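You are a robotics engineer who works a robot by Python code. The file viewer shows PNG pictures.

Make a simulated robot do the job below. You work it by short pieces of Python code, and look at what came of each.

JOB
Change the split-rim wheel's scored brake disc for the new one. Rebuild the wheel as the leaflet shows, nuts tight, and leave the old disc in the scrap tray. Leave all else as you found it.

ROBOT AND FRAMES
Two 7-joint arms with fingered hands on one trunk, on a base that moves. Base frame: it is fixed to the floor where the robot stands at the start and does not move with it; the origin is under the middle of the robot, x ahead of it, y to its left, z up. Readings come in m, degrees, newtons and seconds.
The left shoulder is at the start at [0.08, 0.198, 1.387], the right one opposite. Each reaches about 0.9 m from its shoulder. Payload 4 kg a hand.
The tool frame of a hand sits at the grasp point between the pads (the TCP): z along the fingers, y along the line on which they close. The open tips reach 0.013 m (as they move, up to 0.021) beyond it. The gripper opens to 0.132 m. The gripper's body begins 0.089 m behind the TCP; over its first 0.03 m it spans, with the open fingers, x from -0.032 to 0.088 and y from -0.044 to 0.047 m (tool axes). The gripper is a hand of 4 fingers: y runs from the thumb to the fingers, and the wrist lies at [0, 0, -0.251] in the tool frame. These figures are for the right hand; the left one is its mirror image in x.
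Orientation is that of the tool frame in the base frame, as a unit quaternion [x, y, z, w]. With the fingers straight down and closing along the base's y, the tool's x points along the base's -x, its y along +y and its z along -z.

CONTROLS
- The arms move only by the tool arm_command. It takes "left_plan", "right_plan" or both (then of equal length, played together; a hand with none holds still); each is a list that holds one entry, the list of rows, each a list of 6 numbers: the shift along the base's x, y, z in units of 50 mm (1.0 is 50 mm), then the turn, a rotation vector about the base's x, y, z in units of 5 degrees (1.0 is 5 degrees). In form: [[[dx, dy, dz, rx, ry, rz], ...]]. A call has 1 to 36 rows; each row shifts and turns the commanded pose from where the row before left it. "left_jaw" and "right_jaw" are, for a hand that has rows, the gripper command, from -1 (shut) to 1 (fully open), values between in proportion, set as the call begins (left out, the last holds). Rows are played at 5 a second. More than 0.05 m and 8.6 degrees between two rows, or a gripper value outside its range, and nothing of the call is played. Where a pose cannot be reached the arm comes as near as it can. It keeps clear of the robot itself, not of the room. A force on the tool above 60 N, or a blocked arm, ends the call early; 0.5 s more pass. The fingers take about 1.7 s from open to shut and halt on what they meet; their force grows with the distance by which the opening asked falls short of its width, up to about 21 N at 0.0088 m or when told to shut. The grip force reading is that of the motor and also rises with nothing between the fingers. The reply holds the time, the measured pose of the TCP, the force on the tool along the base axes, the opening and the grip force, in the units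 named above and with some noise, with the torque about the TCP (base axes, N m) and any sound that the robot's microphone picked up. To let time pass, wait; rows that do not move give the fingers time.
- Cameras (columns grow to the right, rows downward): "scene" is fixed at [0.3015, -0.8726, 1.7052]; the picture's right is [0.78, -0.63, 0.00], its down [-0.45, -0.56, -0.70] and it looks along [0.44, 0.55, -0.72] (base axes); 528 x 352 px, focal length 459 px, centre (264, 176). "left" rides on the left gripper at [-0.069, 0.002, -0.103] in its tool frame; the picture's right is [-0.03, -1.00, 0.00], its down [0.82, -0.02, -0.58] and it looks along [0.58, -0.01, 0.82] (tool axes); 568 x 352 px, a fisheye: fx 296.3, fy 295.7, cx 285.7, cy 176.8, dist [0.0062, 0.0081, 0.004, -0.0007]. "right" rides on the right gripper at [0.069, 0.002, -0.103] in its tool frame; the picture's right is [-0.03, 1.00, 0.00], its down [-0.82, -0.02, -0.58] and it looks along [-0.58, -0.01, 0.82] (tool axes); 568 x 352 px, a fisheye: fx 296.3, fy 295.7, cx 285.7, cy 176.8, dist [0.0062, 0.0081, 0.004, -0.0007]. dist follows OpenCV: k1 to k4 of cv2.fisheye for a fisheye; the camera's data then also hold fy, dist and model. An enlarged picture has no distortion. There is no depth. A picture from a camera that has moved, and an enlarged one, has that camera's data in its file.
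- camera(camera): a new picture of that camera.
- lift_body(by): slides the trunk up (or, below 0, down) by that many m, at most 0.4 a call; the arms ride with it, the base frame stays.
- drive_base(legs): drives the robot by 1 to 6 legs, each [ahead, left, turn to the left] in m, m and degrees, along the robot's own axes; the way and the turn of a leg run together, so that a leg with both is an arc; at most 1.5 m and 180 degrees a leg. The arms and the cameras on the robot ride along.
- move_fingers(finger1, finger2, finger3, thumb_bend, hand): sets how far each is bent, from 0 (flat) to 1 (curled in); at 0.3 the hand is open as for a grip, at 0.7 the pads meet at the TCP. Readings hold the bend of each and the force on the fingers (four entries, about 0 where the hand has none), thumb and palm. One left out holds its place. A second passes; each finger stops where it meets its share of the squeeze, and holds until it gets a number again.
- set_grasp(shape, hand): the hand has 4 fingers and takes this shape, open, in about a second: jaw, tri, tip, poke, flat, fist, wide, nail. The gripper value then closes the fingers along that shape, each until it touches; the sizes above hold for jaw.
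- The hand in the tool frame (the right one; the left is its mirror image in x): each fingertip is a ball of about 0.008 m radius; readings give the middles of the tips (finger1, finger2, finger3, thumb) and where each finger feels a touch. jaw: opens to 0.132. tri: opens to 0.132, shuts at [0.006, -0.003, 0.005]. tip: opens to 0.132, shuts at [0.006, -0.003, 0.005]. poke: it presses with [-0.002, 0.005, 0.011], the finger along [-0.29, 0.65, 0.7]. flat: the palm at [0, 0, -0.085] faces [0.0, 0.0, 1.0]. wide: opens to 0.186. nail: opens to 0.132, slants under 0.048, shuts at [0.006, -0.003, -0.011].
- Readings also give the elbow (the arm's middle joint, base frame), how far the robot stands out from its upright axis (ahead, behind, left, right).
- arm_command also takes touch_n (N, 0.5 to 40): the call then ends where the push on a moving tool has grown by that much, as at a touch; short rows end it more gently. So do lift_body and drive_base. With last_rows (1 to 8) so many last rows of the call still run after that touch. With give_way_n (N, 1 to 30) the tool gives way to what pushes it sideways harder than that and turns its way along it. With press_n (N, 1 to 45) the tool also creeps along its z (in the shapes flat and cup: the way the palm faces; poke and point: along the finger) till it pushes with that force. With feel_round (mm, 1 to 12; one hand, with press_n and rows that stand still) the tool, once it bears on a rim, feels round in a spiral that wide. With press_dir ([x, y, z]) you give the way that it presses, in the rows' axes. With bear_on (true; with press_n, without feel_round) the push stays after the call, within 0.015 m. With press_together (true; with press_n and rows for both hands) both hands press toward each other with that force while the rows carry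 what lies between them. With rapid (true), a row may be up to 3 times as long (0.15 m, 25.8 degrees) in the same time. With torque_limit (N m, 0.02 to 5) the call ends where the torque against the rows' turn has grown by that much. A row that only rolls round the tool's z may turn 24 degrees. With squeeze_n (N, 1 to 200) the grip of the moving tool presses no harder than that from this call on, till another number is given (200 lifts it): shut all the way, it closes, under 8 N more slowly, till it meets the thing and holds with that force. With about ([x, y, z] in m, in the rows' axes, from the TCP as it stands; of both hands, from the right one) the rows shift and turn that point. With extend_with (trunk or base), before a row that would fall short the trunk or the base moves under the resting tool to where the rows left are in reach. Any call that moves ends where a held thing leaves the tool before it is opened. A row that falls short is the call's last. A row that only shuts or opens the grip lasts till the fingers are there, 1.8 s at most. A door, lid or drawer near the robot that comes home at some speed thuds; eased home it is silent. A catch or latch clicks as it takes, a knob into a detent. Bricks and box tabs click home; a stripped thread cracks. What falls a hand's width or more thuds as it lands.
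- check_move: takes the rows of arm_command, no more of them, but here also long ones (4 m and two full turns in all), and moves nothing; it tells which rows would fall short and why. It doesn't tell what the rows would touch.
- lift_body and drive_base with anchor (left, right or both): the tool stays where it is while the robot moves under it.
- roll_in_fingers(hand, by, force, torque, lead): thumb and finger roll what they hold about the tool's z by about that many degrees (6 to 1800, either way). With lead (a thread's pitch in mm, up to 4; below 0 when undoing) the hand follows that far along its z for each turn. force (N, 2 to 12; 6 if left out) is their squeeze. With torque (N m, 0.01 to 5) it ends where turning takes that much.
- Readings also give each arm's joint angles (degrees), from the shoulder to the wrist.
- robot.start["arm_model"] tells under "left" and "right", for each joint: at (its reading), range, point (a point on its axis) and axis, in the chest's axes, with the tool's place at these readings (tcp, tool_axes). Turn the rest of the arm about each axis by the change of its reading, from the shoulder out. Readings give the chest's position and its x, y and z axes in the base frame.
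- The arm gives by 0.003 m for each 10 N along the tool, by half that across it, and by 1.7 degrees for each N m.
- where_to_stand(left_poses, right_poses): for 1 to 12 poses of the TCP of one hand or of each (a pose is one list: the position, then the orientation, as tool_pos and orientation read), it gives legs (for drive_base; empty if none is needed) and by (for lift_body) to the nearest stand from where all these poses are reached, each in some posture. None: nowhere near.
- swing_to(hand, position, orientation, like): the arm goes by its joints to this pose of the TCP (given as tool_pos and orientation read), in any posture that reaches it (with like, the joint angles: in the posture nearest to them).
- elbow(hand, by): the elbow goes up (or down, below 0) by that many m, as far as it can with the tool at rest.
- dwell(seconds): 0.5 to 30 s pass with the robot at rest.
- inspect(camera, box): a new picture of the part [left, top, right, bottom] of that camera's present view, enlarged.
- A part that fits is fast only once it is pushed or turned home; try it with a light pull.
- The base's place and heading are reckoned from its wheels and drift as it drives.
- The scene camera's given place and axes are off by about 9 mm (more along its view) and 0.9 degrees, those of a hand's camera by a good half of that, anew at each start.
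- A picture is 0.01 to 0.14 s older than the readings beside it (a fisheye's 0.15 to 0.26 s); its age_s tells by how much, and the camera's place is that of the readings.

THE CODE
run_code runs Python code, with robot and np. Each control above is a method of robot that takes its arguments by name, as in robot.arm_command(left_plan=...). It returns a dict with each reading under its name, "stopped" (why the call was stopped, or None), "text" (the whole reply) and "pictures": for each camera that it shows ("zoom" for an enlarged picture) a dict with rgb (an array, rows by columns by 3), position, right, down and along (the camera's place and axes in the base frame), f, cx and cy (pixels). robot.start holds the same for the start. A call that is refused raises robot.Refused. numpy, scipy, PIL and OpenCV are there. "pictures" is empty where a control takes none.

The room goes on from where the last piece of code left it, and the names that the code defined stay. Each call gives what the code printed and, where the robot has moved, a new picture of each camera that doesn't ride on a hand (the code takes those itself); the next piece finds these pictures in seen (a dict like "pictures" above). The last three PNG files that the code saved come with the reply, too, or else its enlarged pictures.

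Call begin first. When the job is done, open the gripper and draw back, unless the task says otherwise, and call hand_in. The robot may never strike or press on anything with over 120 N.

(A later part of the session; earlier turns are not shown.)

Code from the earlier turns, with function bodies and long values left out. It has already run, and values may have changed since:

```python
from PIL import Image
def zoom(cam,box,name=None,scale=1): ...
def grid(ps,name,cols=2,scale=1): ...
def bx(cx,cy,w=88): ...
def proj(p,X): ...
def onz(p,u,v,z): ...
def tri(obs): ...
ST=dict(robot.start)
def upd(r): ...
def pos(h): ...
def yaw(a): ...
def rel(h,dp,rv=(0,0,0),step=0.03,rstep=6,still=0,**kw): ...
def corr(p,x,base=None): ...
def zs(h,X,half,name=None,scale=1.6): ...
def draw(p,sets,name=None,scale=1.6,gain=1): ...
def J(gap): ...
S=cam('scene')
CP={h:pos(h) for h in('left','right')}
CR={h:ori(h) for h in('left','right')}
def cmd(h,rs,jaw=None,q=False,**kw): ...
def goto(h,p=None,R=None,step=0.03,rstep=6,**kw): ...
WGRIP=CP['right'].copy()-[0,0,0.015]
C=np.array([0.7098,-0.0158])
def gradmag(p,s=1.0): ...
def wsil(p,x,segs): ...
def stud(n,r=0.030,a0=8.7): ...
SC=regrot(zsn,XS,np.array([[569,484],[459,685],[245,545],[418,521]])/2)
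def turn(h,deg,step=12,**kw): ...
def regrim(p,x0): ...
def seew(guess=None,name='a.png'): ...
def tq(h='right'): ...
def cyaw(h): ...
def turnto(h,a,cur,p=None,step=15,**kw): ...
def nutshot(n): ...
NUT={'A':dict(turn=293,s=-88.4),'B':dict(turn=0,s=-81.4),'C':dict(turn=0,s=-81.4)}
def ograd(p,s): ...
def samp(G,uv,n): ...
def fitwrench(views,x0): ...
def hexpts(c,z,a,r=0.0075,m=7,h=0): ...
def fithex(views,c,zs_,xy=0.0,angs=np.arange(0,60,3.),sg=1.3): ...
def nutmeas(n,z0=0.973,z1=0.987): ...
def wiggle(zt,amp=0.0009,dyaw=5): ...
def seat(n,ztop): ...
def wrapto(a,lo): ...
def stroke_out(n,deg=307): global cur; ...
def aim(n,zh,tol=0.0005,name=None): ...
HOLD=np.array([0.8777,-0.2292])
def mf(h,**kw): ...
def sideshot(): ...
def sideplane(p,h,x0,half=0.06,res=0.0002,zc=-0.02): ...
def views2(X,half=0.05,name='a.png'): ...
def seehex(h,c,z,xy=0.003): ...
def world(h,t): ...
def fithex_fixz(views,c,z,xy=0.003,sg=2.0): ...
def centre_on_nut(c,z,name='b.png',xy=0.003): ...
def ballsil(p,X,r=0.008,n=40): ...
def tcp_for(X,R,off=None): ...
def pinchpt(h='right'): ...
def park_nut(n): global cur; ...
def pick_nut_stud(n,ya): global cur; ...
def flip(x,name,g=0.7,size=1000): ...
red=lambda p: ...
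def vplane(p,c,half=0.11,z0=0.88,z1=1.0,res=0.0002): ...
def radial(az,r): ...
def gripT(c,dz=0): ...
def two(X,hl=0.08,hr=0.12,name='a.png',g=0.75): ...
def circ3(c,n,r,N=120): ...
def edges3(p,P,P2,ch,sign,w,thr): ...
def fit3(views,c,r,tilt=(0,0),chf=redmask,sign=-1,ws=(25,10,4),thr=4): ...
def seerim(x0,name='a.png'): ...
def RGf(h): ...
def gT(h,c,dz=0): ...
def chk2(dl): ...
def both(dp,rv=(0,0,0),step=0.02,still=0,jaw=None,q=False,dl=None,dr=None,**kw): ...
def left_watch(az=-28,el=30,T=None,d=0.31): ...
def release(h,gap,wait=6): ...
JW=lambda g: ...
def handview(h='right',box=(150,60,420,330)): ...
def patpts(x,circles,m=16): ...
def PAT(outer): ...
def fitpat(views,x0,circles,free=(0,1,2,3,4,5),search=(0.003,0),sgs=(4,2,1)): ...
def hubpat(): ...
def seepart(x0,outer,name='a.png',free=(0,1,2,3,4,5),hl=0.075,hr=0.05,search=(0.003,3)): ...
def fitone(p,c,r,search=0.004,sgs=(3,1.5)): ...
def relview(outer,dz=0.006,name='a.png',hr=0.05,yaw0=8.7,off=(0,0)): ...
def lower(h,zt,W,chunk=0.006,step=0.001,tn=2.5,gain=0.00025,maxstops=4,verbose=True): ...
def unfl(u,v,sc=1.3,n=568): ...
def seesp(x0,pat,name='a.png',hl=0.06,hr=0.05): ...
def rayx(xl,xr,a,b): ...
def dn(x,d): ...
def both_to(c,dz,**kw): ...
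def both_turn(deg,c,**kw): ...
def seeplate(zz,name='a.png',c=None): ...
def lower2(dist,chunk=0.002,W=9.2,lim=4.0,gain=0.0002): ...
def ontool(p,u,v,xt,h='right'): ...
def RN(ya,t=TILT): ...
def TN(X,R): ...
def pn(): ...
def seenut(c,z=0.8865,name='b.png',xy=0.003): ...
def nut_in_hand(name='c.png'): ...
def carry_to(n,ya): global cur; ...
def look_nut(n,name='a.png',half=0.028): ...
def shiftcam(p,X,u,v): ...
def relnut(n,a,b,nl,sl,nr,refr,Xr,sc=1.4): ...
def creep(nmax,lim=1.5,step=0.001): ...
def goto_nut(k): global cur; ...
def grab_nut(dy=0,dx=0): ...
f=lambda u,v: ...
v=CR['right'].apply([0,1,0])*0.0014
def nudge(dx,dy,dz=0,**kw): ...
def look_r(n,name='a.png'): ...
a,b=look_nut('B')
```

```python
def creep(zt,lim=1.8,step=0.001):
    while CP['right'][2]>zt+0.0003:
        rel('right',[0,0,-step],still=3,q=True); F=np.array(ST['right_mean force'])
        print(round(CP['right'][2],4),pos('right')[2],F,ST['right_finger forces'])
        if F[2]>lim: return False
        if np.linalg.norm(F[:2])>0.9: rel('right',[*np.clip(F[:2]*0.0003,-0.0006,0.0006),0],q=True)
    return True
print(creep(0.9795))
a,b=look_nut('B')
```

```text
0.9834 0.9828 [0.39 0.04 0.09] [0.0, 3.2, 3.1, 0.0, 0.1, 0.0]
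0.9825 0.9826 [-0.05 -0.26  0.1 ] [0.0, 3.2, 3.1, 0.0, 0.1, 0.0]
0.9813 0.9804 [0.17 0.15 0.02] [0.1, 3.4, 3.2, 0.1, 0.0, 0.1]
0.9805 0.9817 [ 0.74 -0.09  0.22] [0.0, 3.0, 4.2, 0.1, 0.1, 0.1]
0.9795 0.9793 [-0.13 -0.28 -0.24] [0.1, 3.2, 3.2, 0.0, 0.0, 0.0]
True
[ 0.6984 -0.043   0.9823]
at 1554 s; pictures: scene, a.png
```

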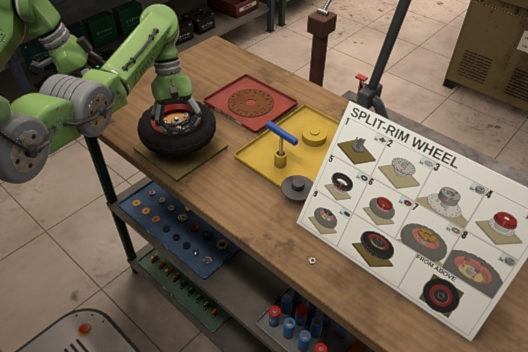

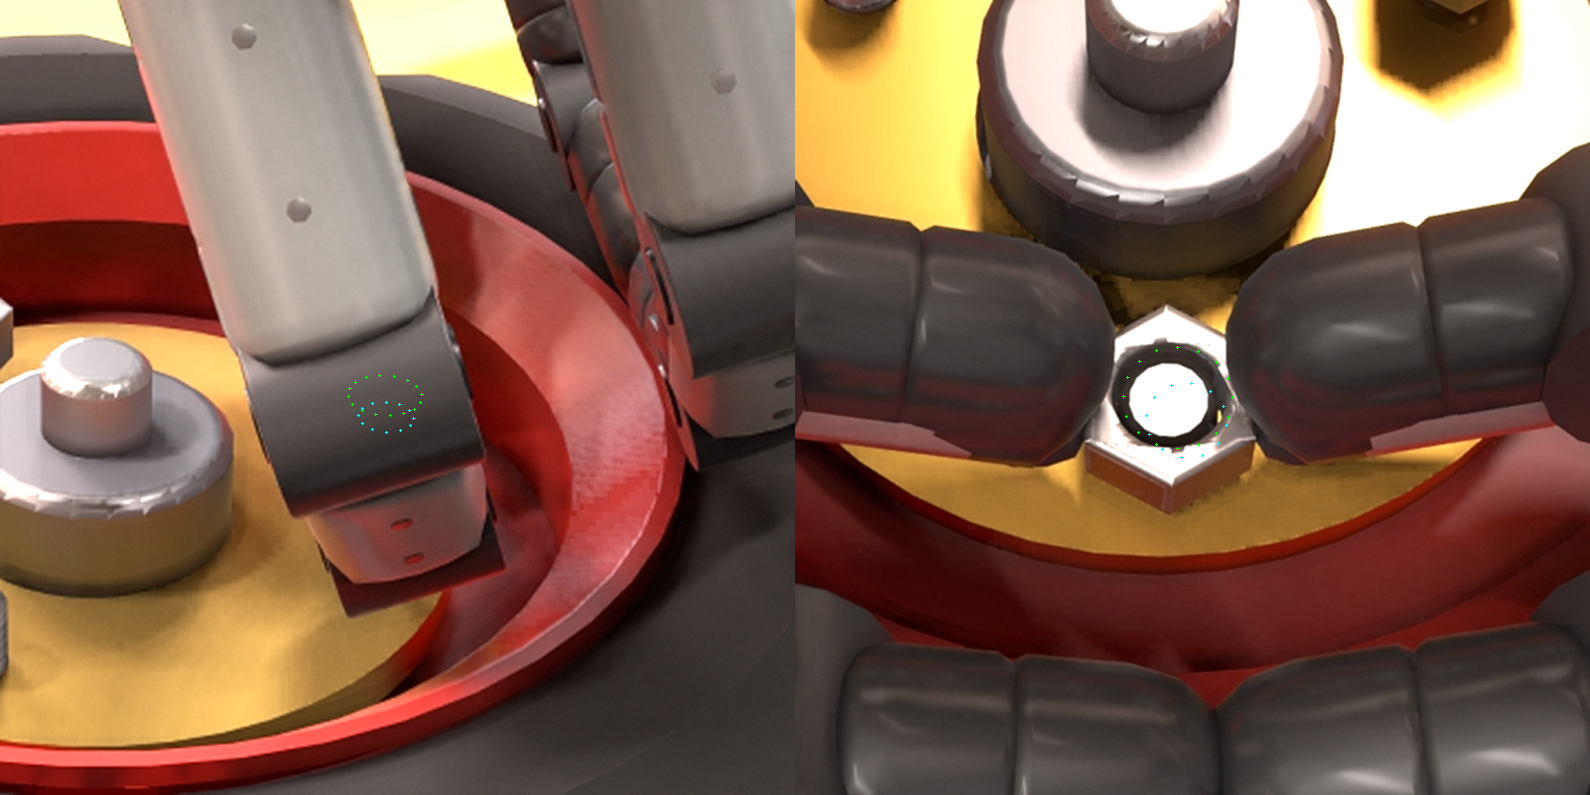

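```python
cmd('right',[[0]*6]*6,jaw=J(0.018))
assert max(ST['right_finger forces'])<0.6
rel('right',[0,0,0.02],step=0.005,q=True,still=1)
a,b=look_nut('B')
e,an,cc=goto_nut('A')
```

```text
r p=[ 0.6916 -0.0607  0.9795] yaw=69.0 z=[-0.114 -0.287] F=[-0.5, 0.6, -0.9] M=[0.0, -0.02, 0.01] gap=0.0171 ff=[0.1, 0.0, 0.0, 0.0] Fm=[-0.01, -0.04, -0.14]
[ 0.6988 -0.042   1.0016]
nut [ 0.7406 -0.4989] 10.6 err [ 2.3 -3.5] ball z 0.9031
nut [ 0.7396 -0.4986] 10.8 err [-1.  1.] ball z 0.8926
nut [ 0.7402 -0.4982] 10.9 err [0.3 0.8] ball z 0.8856
at 1572 s; pictures: scene, a.png, c.png, b.png
```

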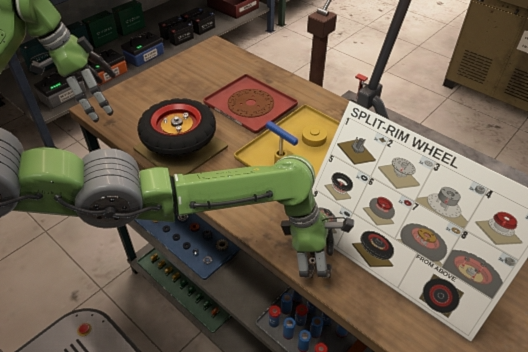

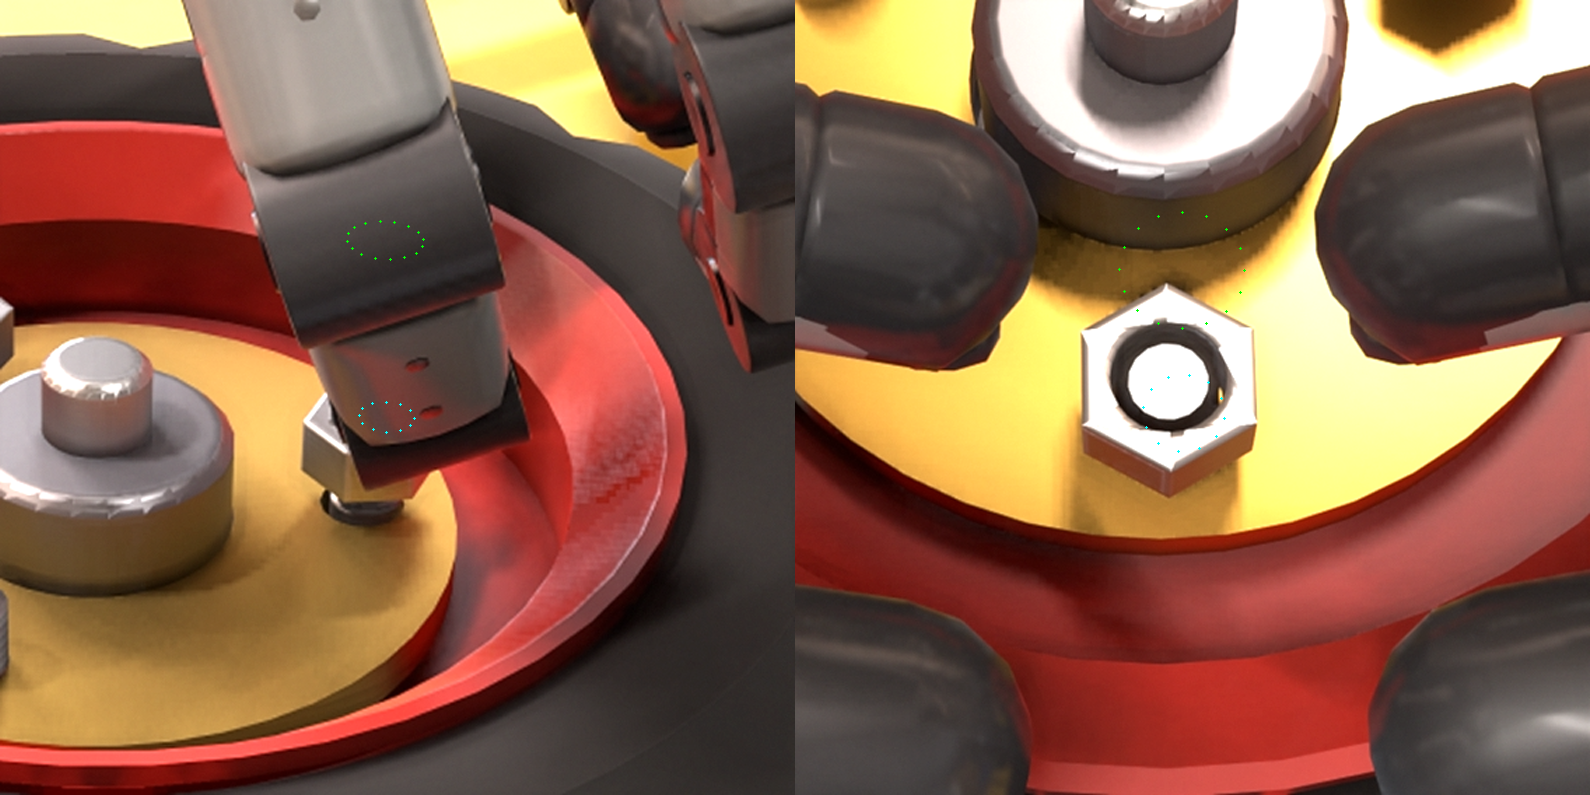

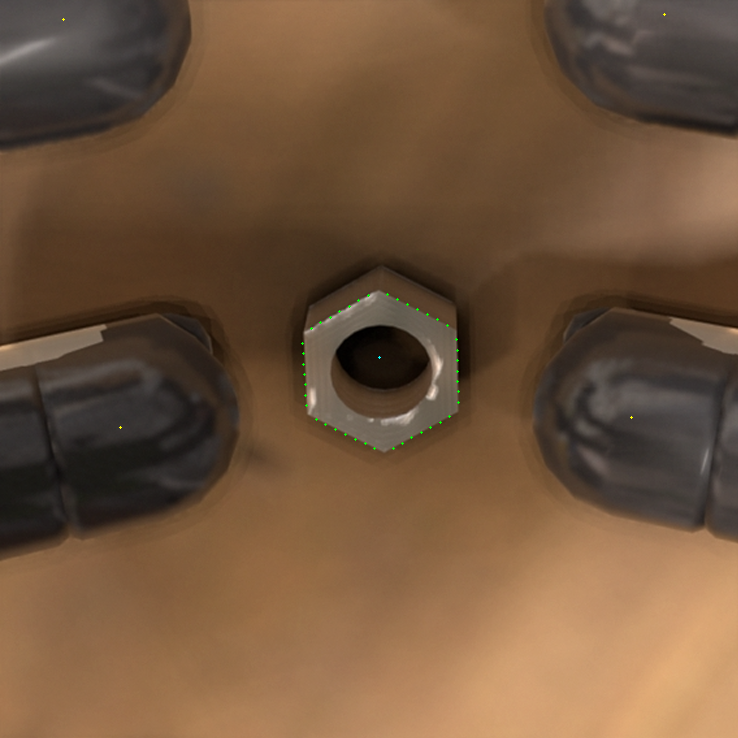

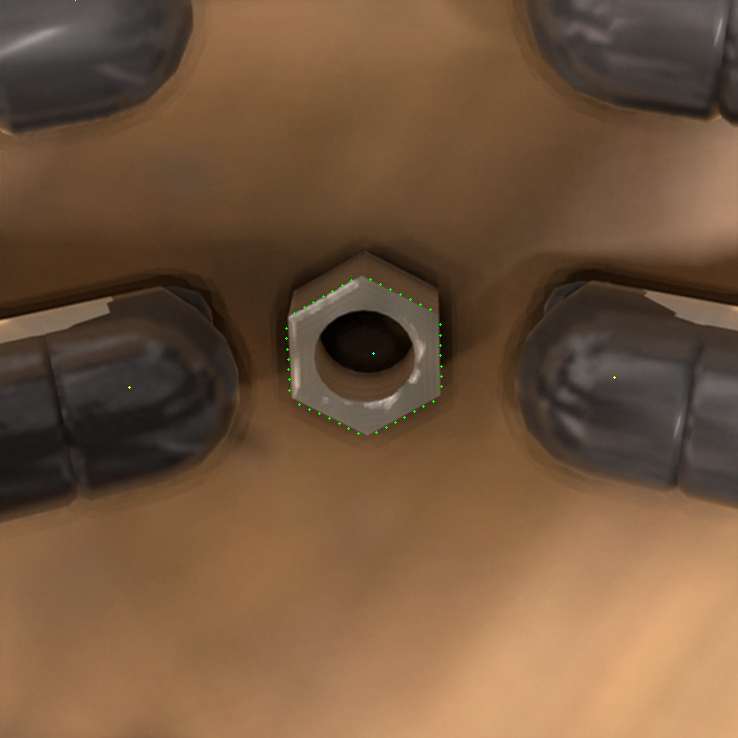

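```python
ok=grab_nut(-0.0011,0.0007); print(ok); assert ok
NO=nut_in_hand()
carry_to('C',-51.3)
a,b=look_nut('C')
```

```text
r p=[ 0.7539 -0.5128  0.8841] yaw=130.2 z=[ 0.201 -0.229] F=[-1.4, 0.2, 4.4] M=[0.04, 0.11, -0.02] gap=0.0233 ff=[0.1, 3.2, 1.1, 0.0] Fm=[0.47, -0.18, 2.53]
r p=[ 0.7532 -0.5109  0.8837] yaw=130.4 z=[ 0.201 -0.228] F=[-0.2, 0.3, 4.4] M=[0.06, 0.08, 0.05] gap=0.0032 ff=[0.0, 7.2, 4.6, 0.1] Fm=[-0.29, -0.54, 2.55]
[[0.0177, 0.0031, -0.0111], [-0.018, 0.012, -0.0118], [-0.0178, -0.0121, -0.0126], [0.0178, -0.0078, -0.0116]]
r p=[ 0.753  -0.5126  0.8981] yaw=130.3 z=[ 0.203 -0.233] F=[0.4, 0.2, 0.2] M=[-0.02, 0.02, 0.01] gap=0.0026 ff=[0.0, 3.3, 3.3, 0.0] Fm=[-0.33, 0.11, 0.25]
[[0.0177, 0.0031, -0.0111], [-0.0181, 0.0126, -0.0111], [-0.0179, -0.0117, -0.0103], [0.0178, -0.0078, -0.0116]]
True
nut in tool [-16.4   1.1  -8.5] ang 9.9
r p=[0.6803 0.0212 0.9914] yaw=-51.0 z=[-0.194  0.241] F=[0.5, -0.2, -0.1] M=[-0.02, 0.01, -0.03] gap=0.0024 ff=[0.0, 3.0, 2.9, 0.0] Fm=[-0.01, -0.15, -0.14]
[0.6926 0.0077 0.9944]
at 1600 s; pictures: scene, b.png, c.png, a.png
```

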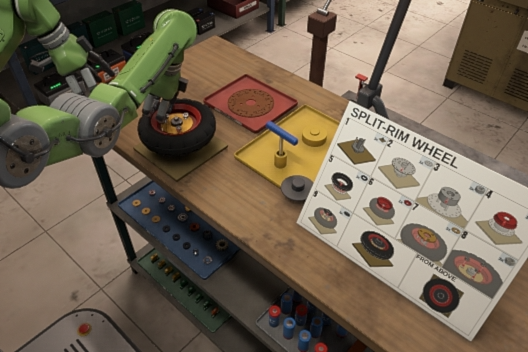

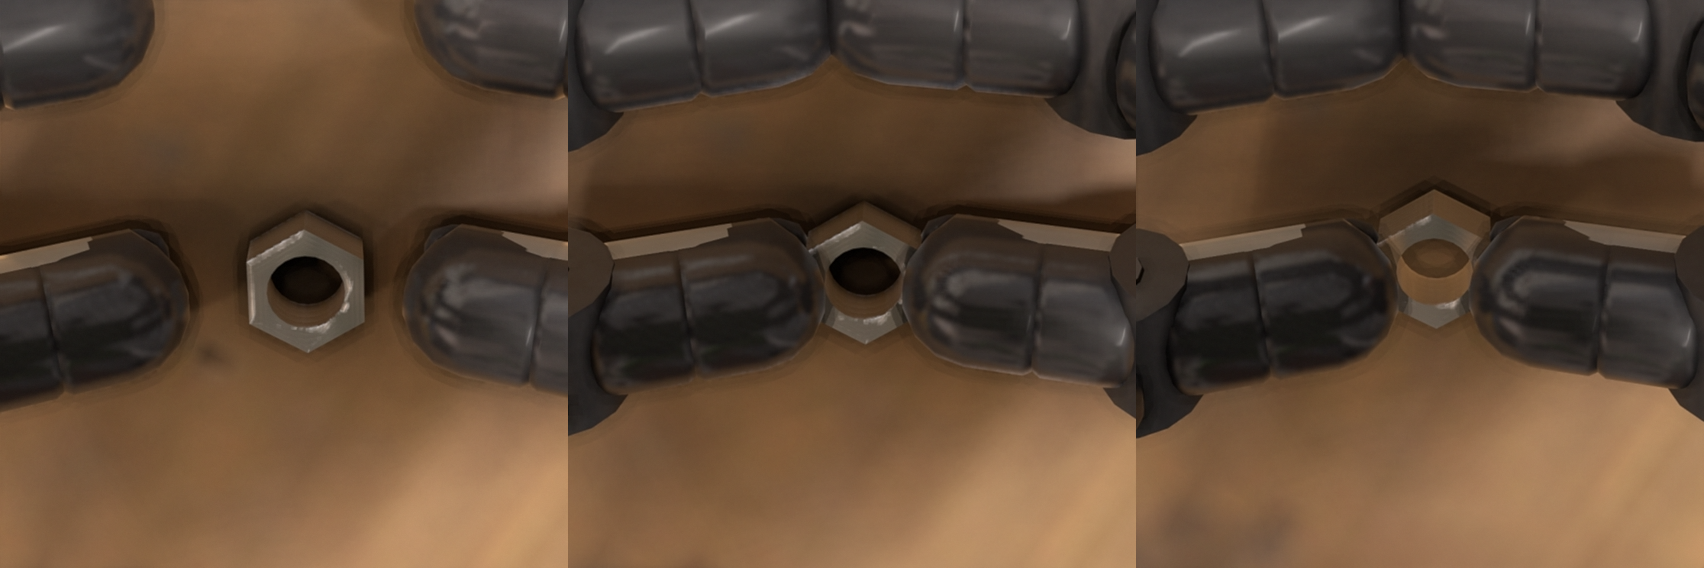

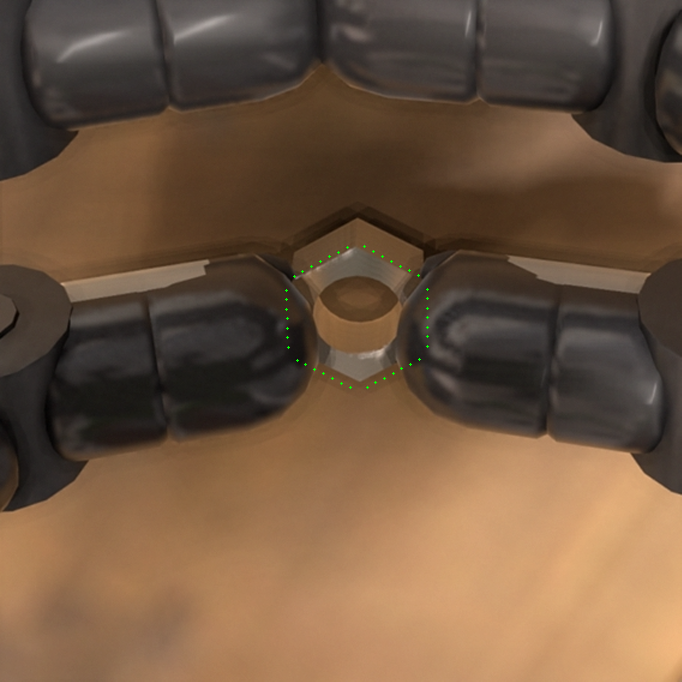

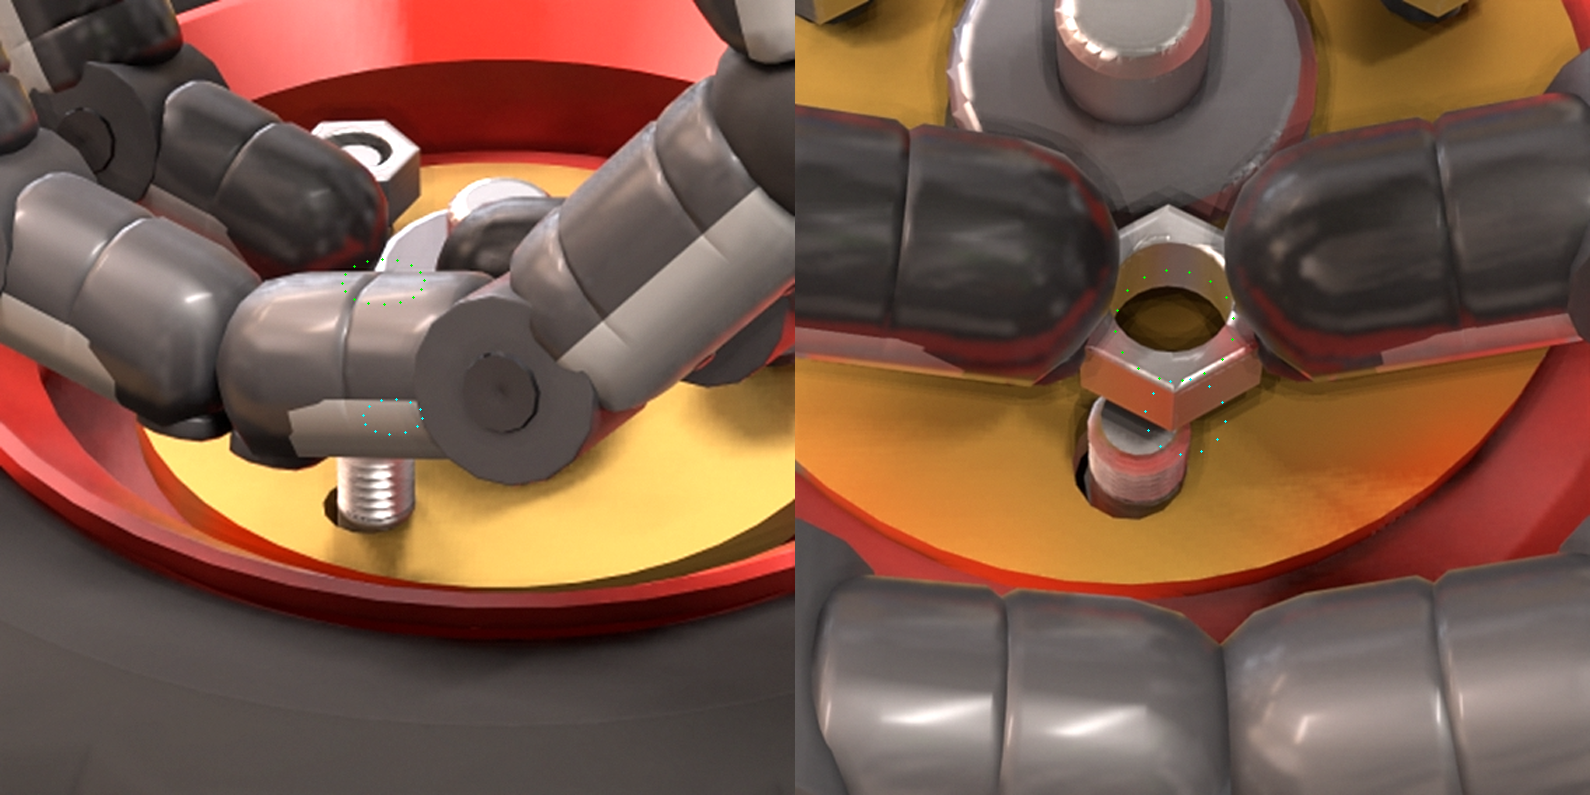

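```python
X=CP['right']+CR['right'].apply(NO); R=RN(-51.3,15.5)
goto('right',X-R.apply(NO),R,q=True)
nudge(0.0038,0.0024); nudge(0,0,-0.0045); print(CP['right'])
a,b=look_nut('C')
```

```text
r p=[0.6791 0.0233 0.9906] yaw=-51.3 z=[-0.165  0.211] F=[-0.6, 0.7, -0.4] M=[0.03, 0.01, -0.02] gap=0.0024 ff=[0.0, 2.8, 2.9, 0.0] Fm=[-0.12, 0.31, 0.13]
r p=[0.6791 0.0245 0.9854] yaw=-51.3 z=[-0.165  0.211] F=[0.5, -0.1, -0.5] M=[0.03, 0.05, -0.02] gap=0.0024 ff=[0.0, 2.9, 2.9, 0.0] Fm=[0.0, -0.09, 0.12]
[0.6787 0.0251 0.9858]
[0.6912 0.011  0.9892]
at 1603 s; pictures: scene, a.png
```

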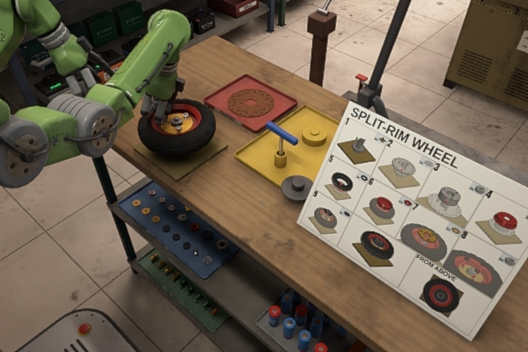

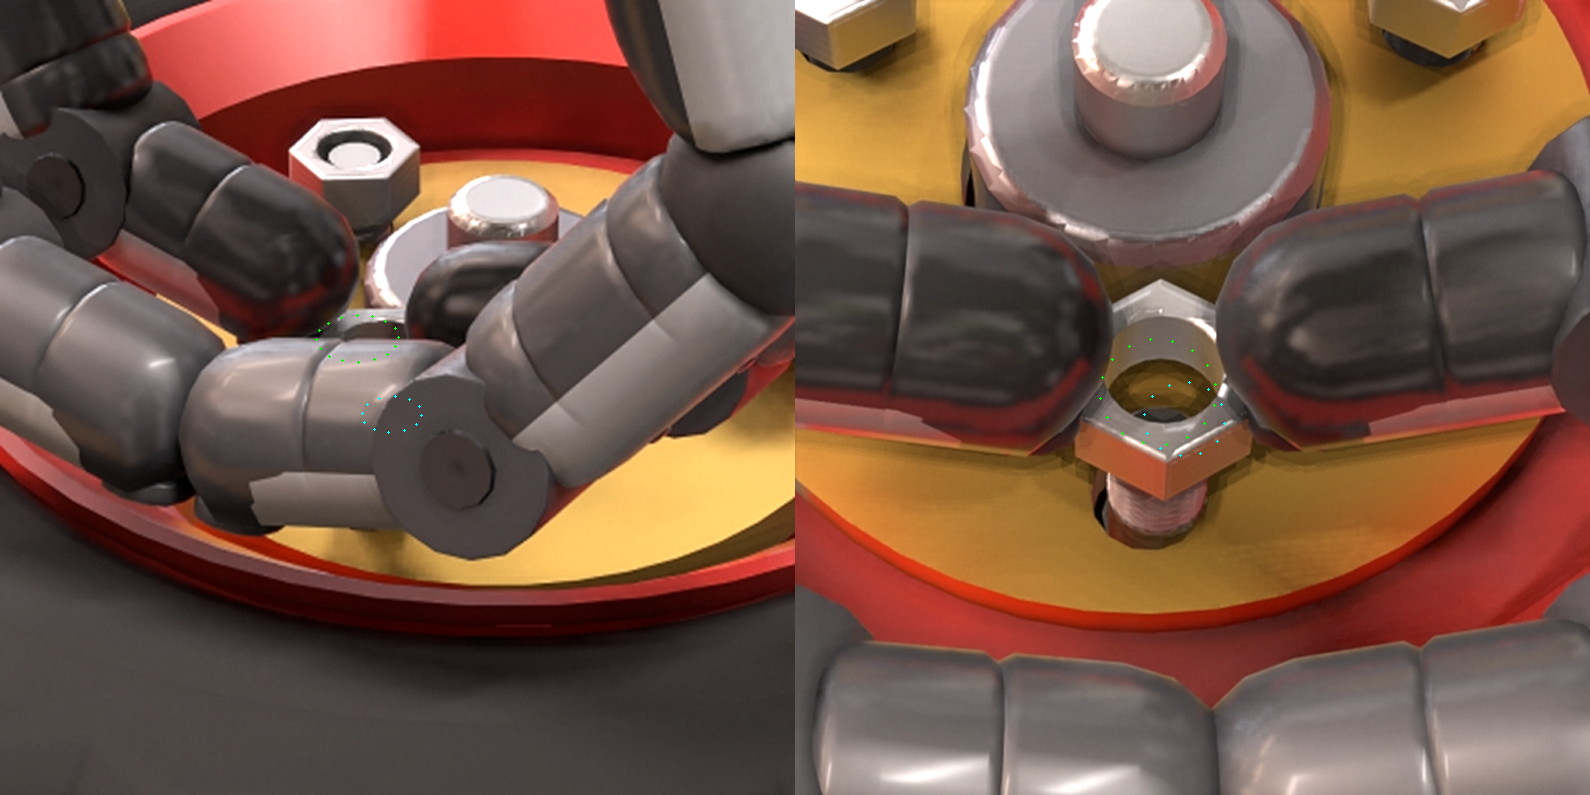

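```python
nudge(0.002,0.0005); nudge(0,0,-0.0015); print(CP['right'])
a,b=look_nut('C')
```

```text
r p=[0.678  0.027  0.9856] yaw=-51.3 z=[-0.165  0.211] F=[-0.3, 0.2, -0.4] M=[0.0, 0.01, -0.03] gap=0.0024 ff=[0.0, 2.9, 2.8, 0.1] Fm=[0.02, -0.07, -0.33]
r p=[0.6779 0.0267 0.9853] yaw=-51.3 z=[-0.165  0.211] F=[0.1, -1.0, -0.3] M=[-0.02, 0.0, 0.0] gap=0.0024 ff=[0.0, 2.8, 2.8, 0.1] Fm=[0.02, -0.1, 0.37]
[0.6779 0.027  0.9844]
[0.69   0.0132 0.9891]
at 1605 s; pictures: scene, a.png
```

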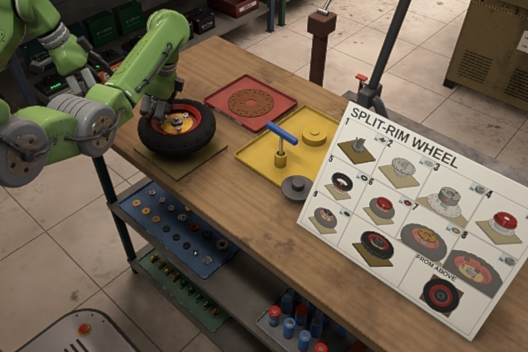

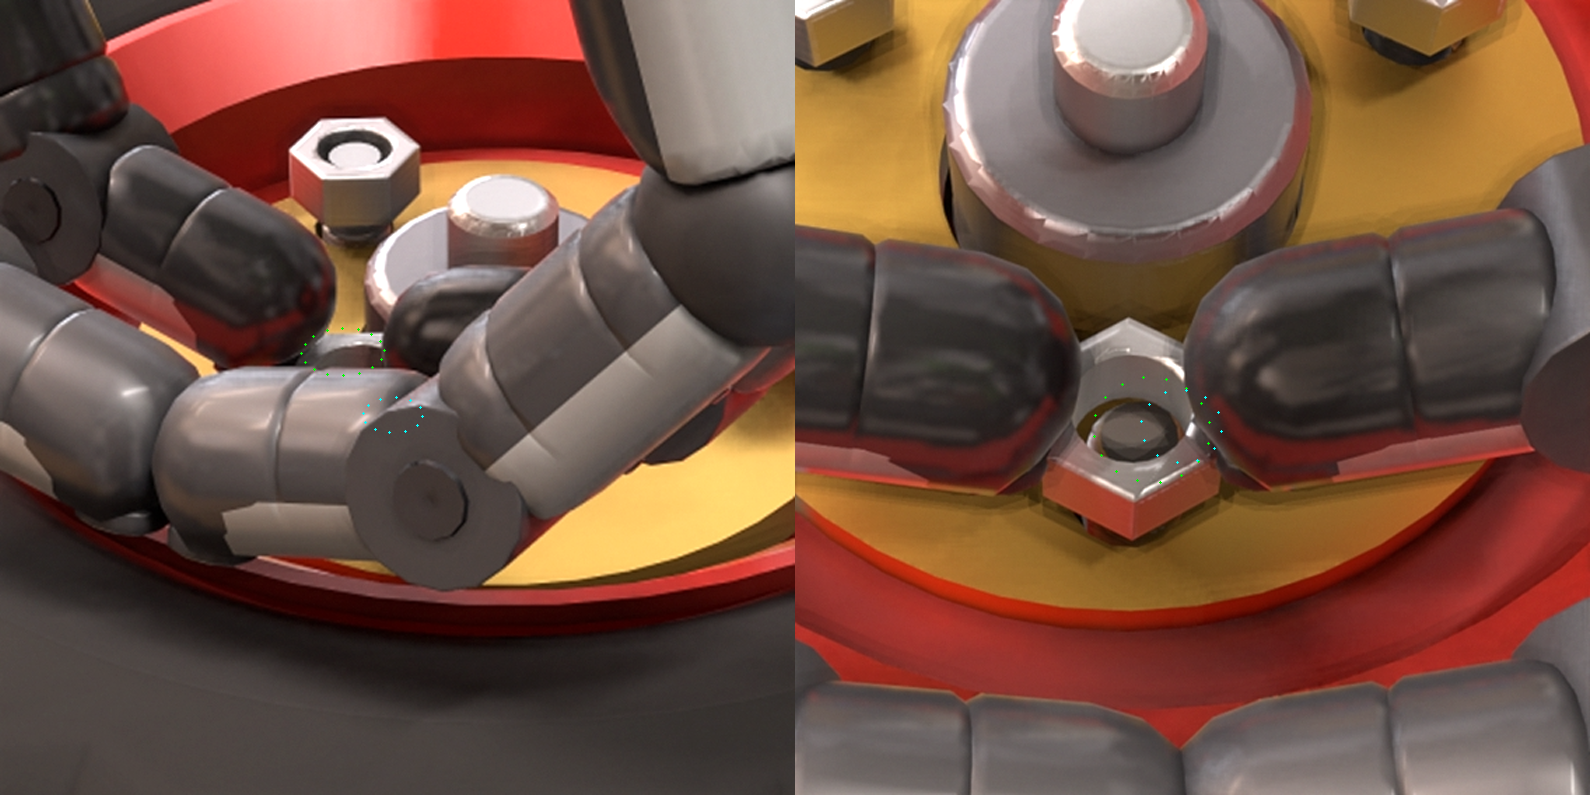

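```python
f=lambda u,v:unfl(u%795,v,1.4)
A_=shiftcam(a,np.r_[C,0.989],*f(502,199)); B_=shiftcam(b,np.r_[C,0.989],*f(1129,28))
print('stud by right',onz(B_,*f(1133,438),0.979),stud('C'),'stud base by left',onz(A_,*f(375,512),0.9685))
print(tri([(A_,*f(348,355)),(B_,*f(1131,408))]))
for z in (0.986,0.987,0.988): print(z,onz(A_,*f(348,355),z),onz(B_,*f(1131,408),z))
z_=zs('left',[*stud('C'),0.987],0.012); Image.fromarray(draw(z_,[],scale=1.5,gain=1.4)['rgb'][::-1,::-1]).save('b.png')
zoom('scene',bx(*proj(corr(S,SC),[*stud('C'),0.985])[0],44),'c.png',2)
```

```text
stud by right [0.6919 0.007  0.979 ] [0.691  0.0076] stud base by left [0.691  0.0076 0.9685]
(array([0.6908, 0.0097, 0.989 ]), [0.0004175474783279959, 0.0004175474783279452])
0.986 [0.6946 0.0085 0.986 ] [0.6916 0.008  0.986 ]
0.987 [0.6933 0.009  0.987 ] [0.6913 0.0084 0.987 ]
0.988 [0.692  0.0096 0.988 ] [0.691  0.0088 0.988 ]
at 1605 s; pictures: b.png, c.png
```

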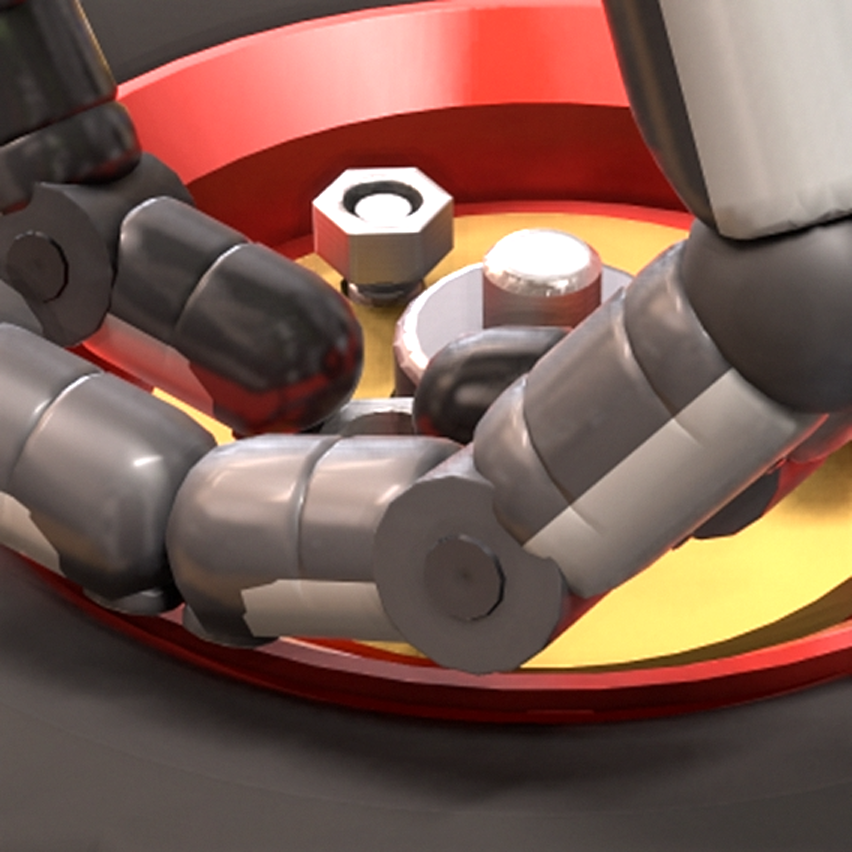

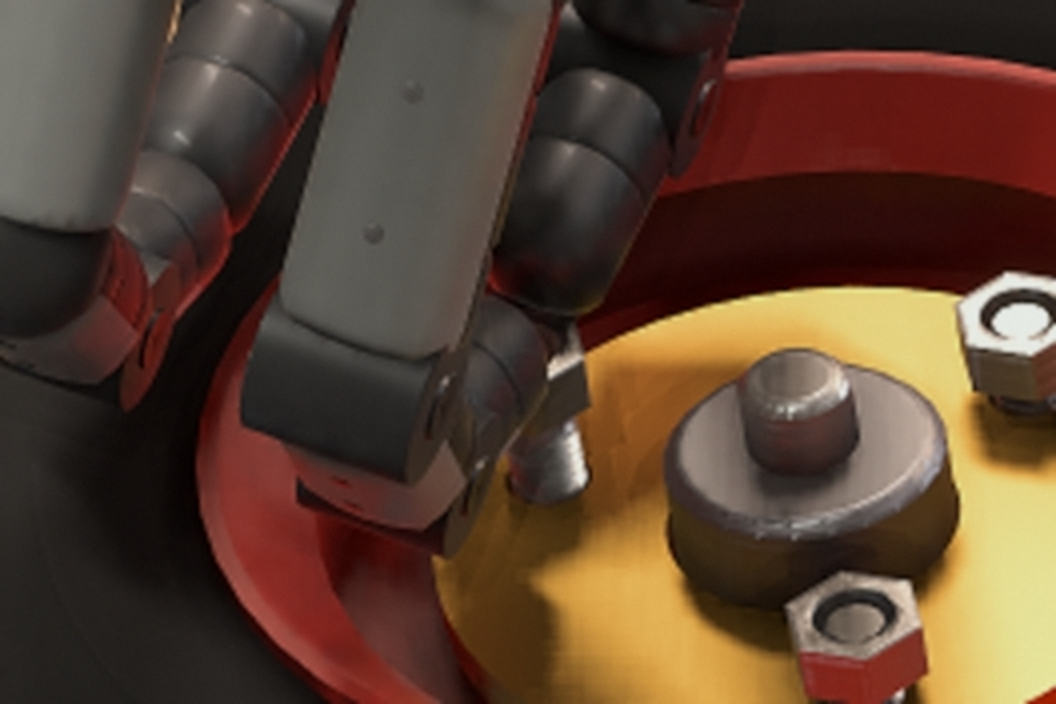

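```python
nudge(-0.0018,-0.0007); nudge(0,0,-0.001); print(CP['right'])
a,b=look_nut('C')
zoom('scene',bx(*proj(corr(S,SC),[*stud('C'),0.985])[0],44),'c.png',2)
```

```text
r p=[0.6782 0.0249 0.985 ] yaw=-51.3 z=[-0.165  0.211] F=[-0.2, 0.0, 0.2] M=[0.01, 0.0, 0.0] gap=0.0024 ff=[0.0, 2.8, 2.9, 0.1] Fm=[0.05, 0.08, 0.39]
r p=[0.6778 0.0247 0.983 ] yaw=-51.3 z=[-0.165  0.211] F=[0.3, -0.6, -0.2] M=[-0.01, 0.06, -0.01] gap=0.0024 ff=[0.0, 2.9, 3.0, 0.0] Fm=[-0.01, -0.15, -0.17]
[0.6784 0.0251 0.9834]
[0.6899 0.0112 0.9868]
at 1607 s; pictures: scene, a.png, c.png
```

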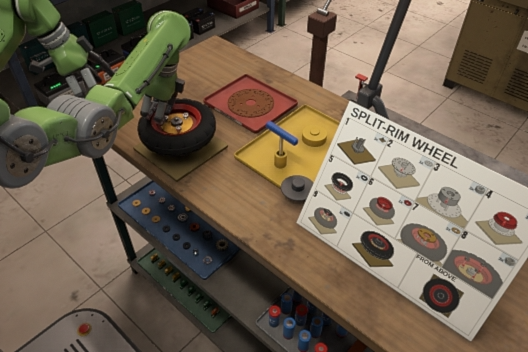

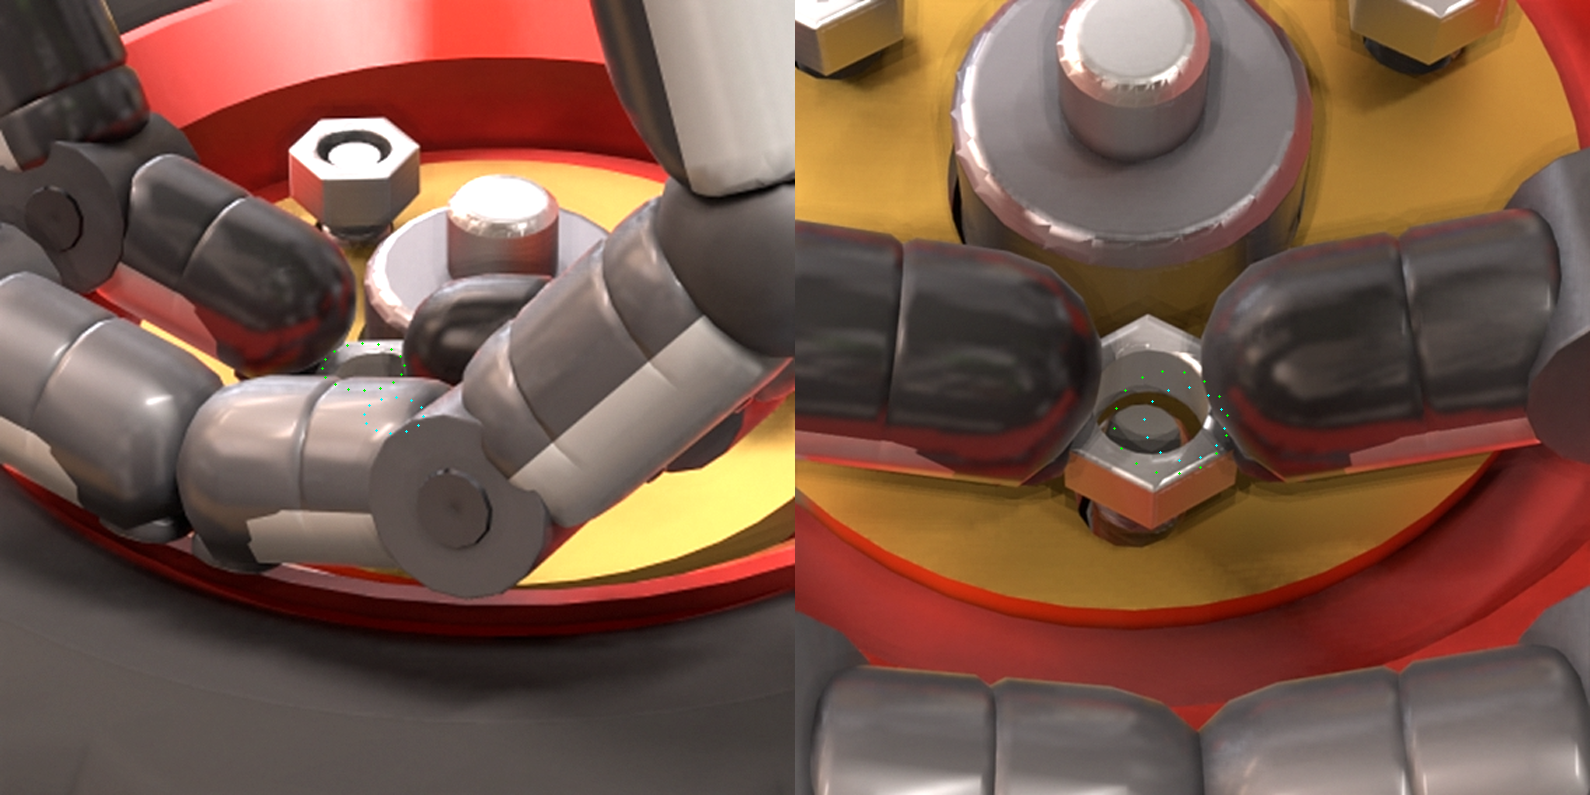

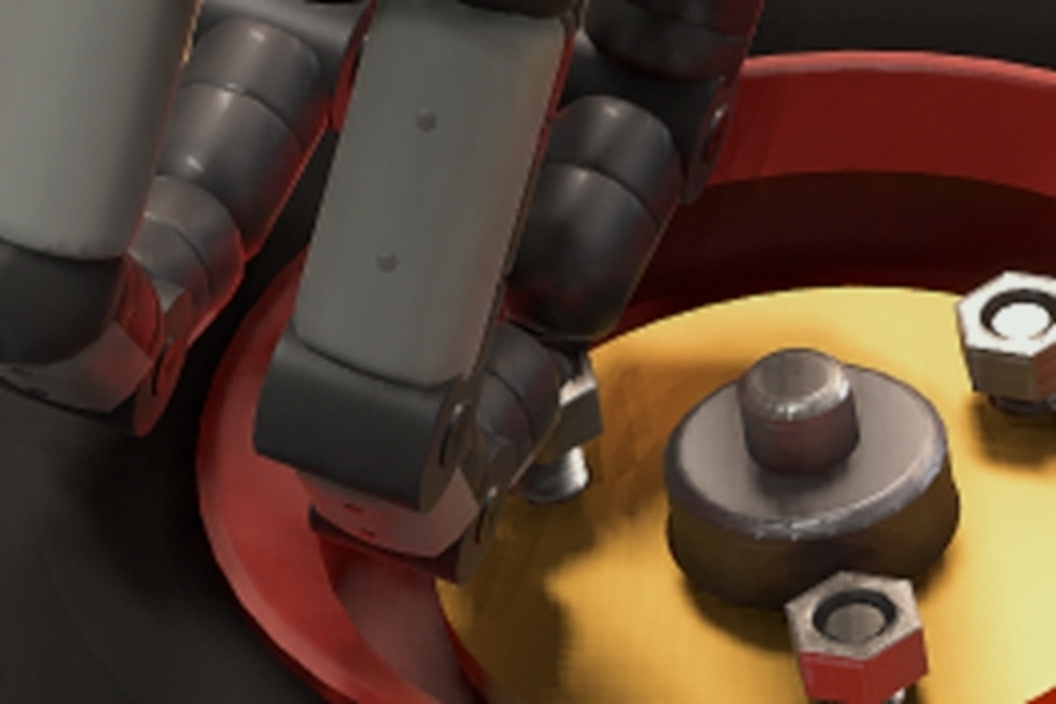

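```python
nudge(-0.0004,0.0004,q=True)
print(creep(0.979))
a,b=look_nut('C')
```

```text
0.9823 0.9819 [0.12 0.23 0.1 ] [0.0, 2.9, 2.8, 0.1, 0.0, 0.0]
0.9813 0.9814 [-0.62  0.36 -0.08] [0.0, 2.7, 3.4, 0.1, 0.0, 0.0]
0.9803 0.9796 [-1.17  0.68  0.08] [0.0, 2.9, 3.5, 0.1, 0.1, 0.0]
0.9791 0.9786 [-0.93 -0.17 -0.48] [0.0, 2.5, 3.6, 0.0, 0.0, 0.0]
True
[0.6908 0.0121 0.9824]
at 1612 s; pictures: scene, a.png
```

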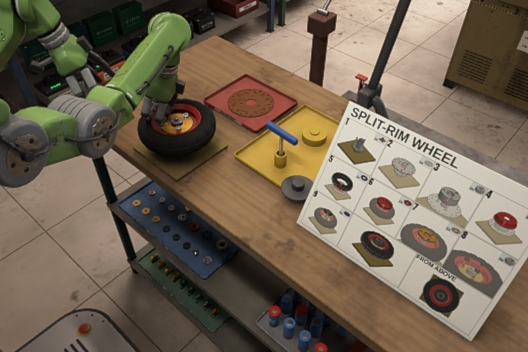

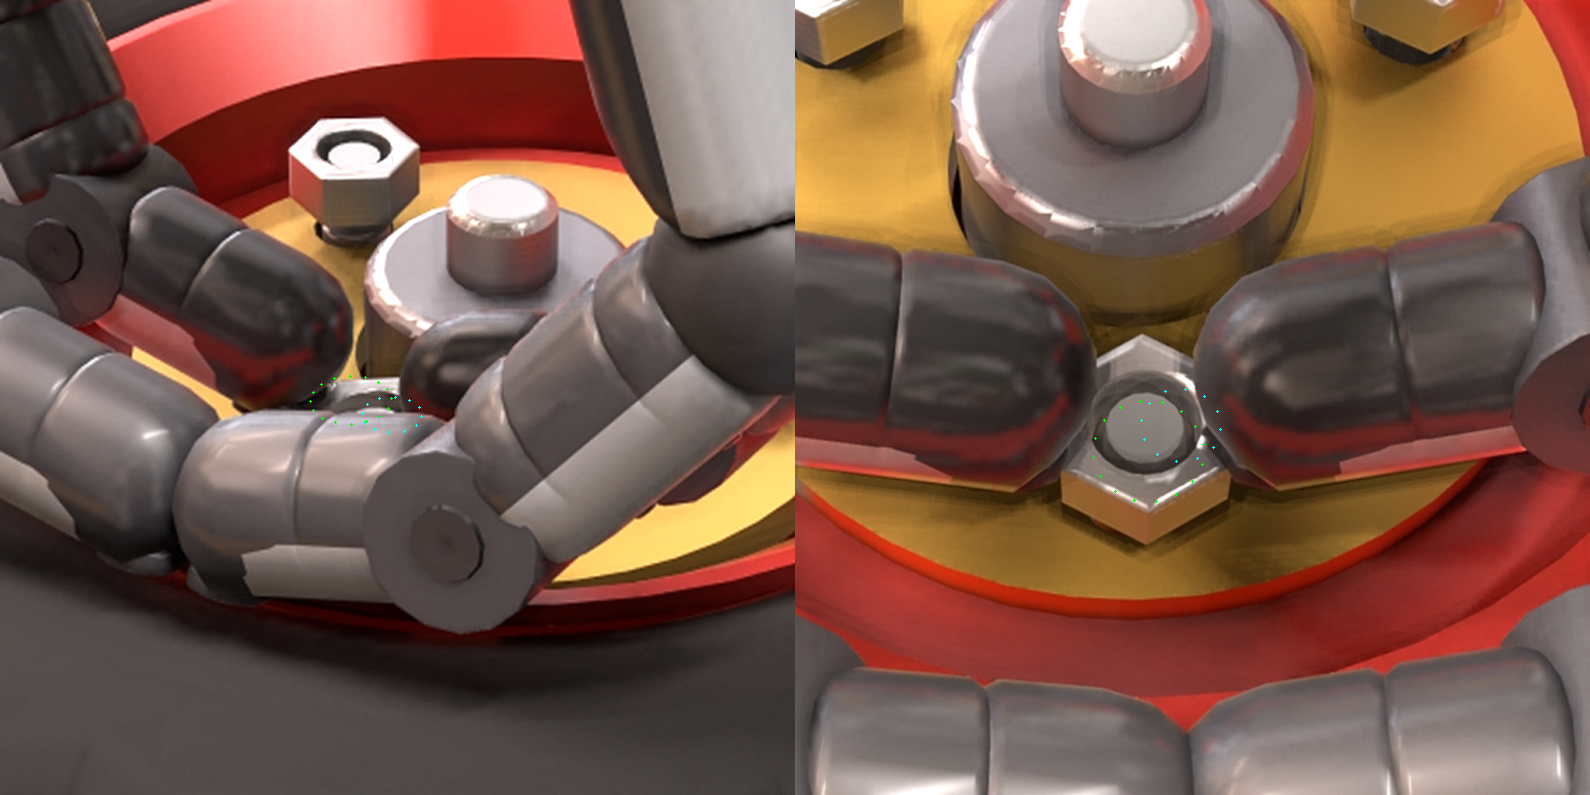

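```python
cmd('right',[[0]*6]*6,jaw=J(0.018))
assert max(ST['right_finger forces'])<0.6
rel('right',[0,0,0.05],step=0.005,q=True,still=1)
goto('right',[0.71,-0.22,1.05],step=0.02,q=True)
goto('right',None,yaw(-51.3),q=True); cur=-51.3
upd(robot.set_grasp(shape='jaw',hand='right'))
turnto('right',98.6,cur,step=12,q=True,jaw=J(0.05),squeeze_n=200); cur=98.6
shots=[]
for n in 'ABC':
    z,an=nutmeas(n,0.976,0.984); NUT[n]={'z':z,'ang':an,'turn':0}; print(n,z,an)
grid(shots,'a.png',cols=3)
zs('left',[*C,0.98],0.06,'b.png')
print(WGRIP,HOLD)
```

```text
r p=[0.678  0.0241 0.9804] yaw=-51.3 z=[-0.165  0.211] F=[0.9, -0.5, 0.3] M=[-0.01, 0.01, 0.01] gap=0.0168 ff=[0.0, 0.1, 0.0, 0.0] Fm=[-0.06, -0.1, -0.01]
A 0.9804258510118916 7.206009889337351
B 0.980017503450031 9.434397455695038
C 0.9801248714111334 7.768841757806447
[ 0.8777 -0.2292  0.9958] [ 0.8777 -0.2292]
at 1625 s; pictures: scene, a.png, b.png
```

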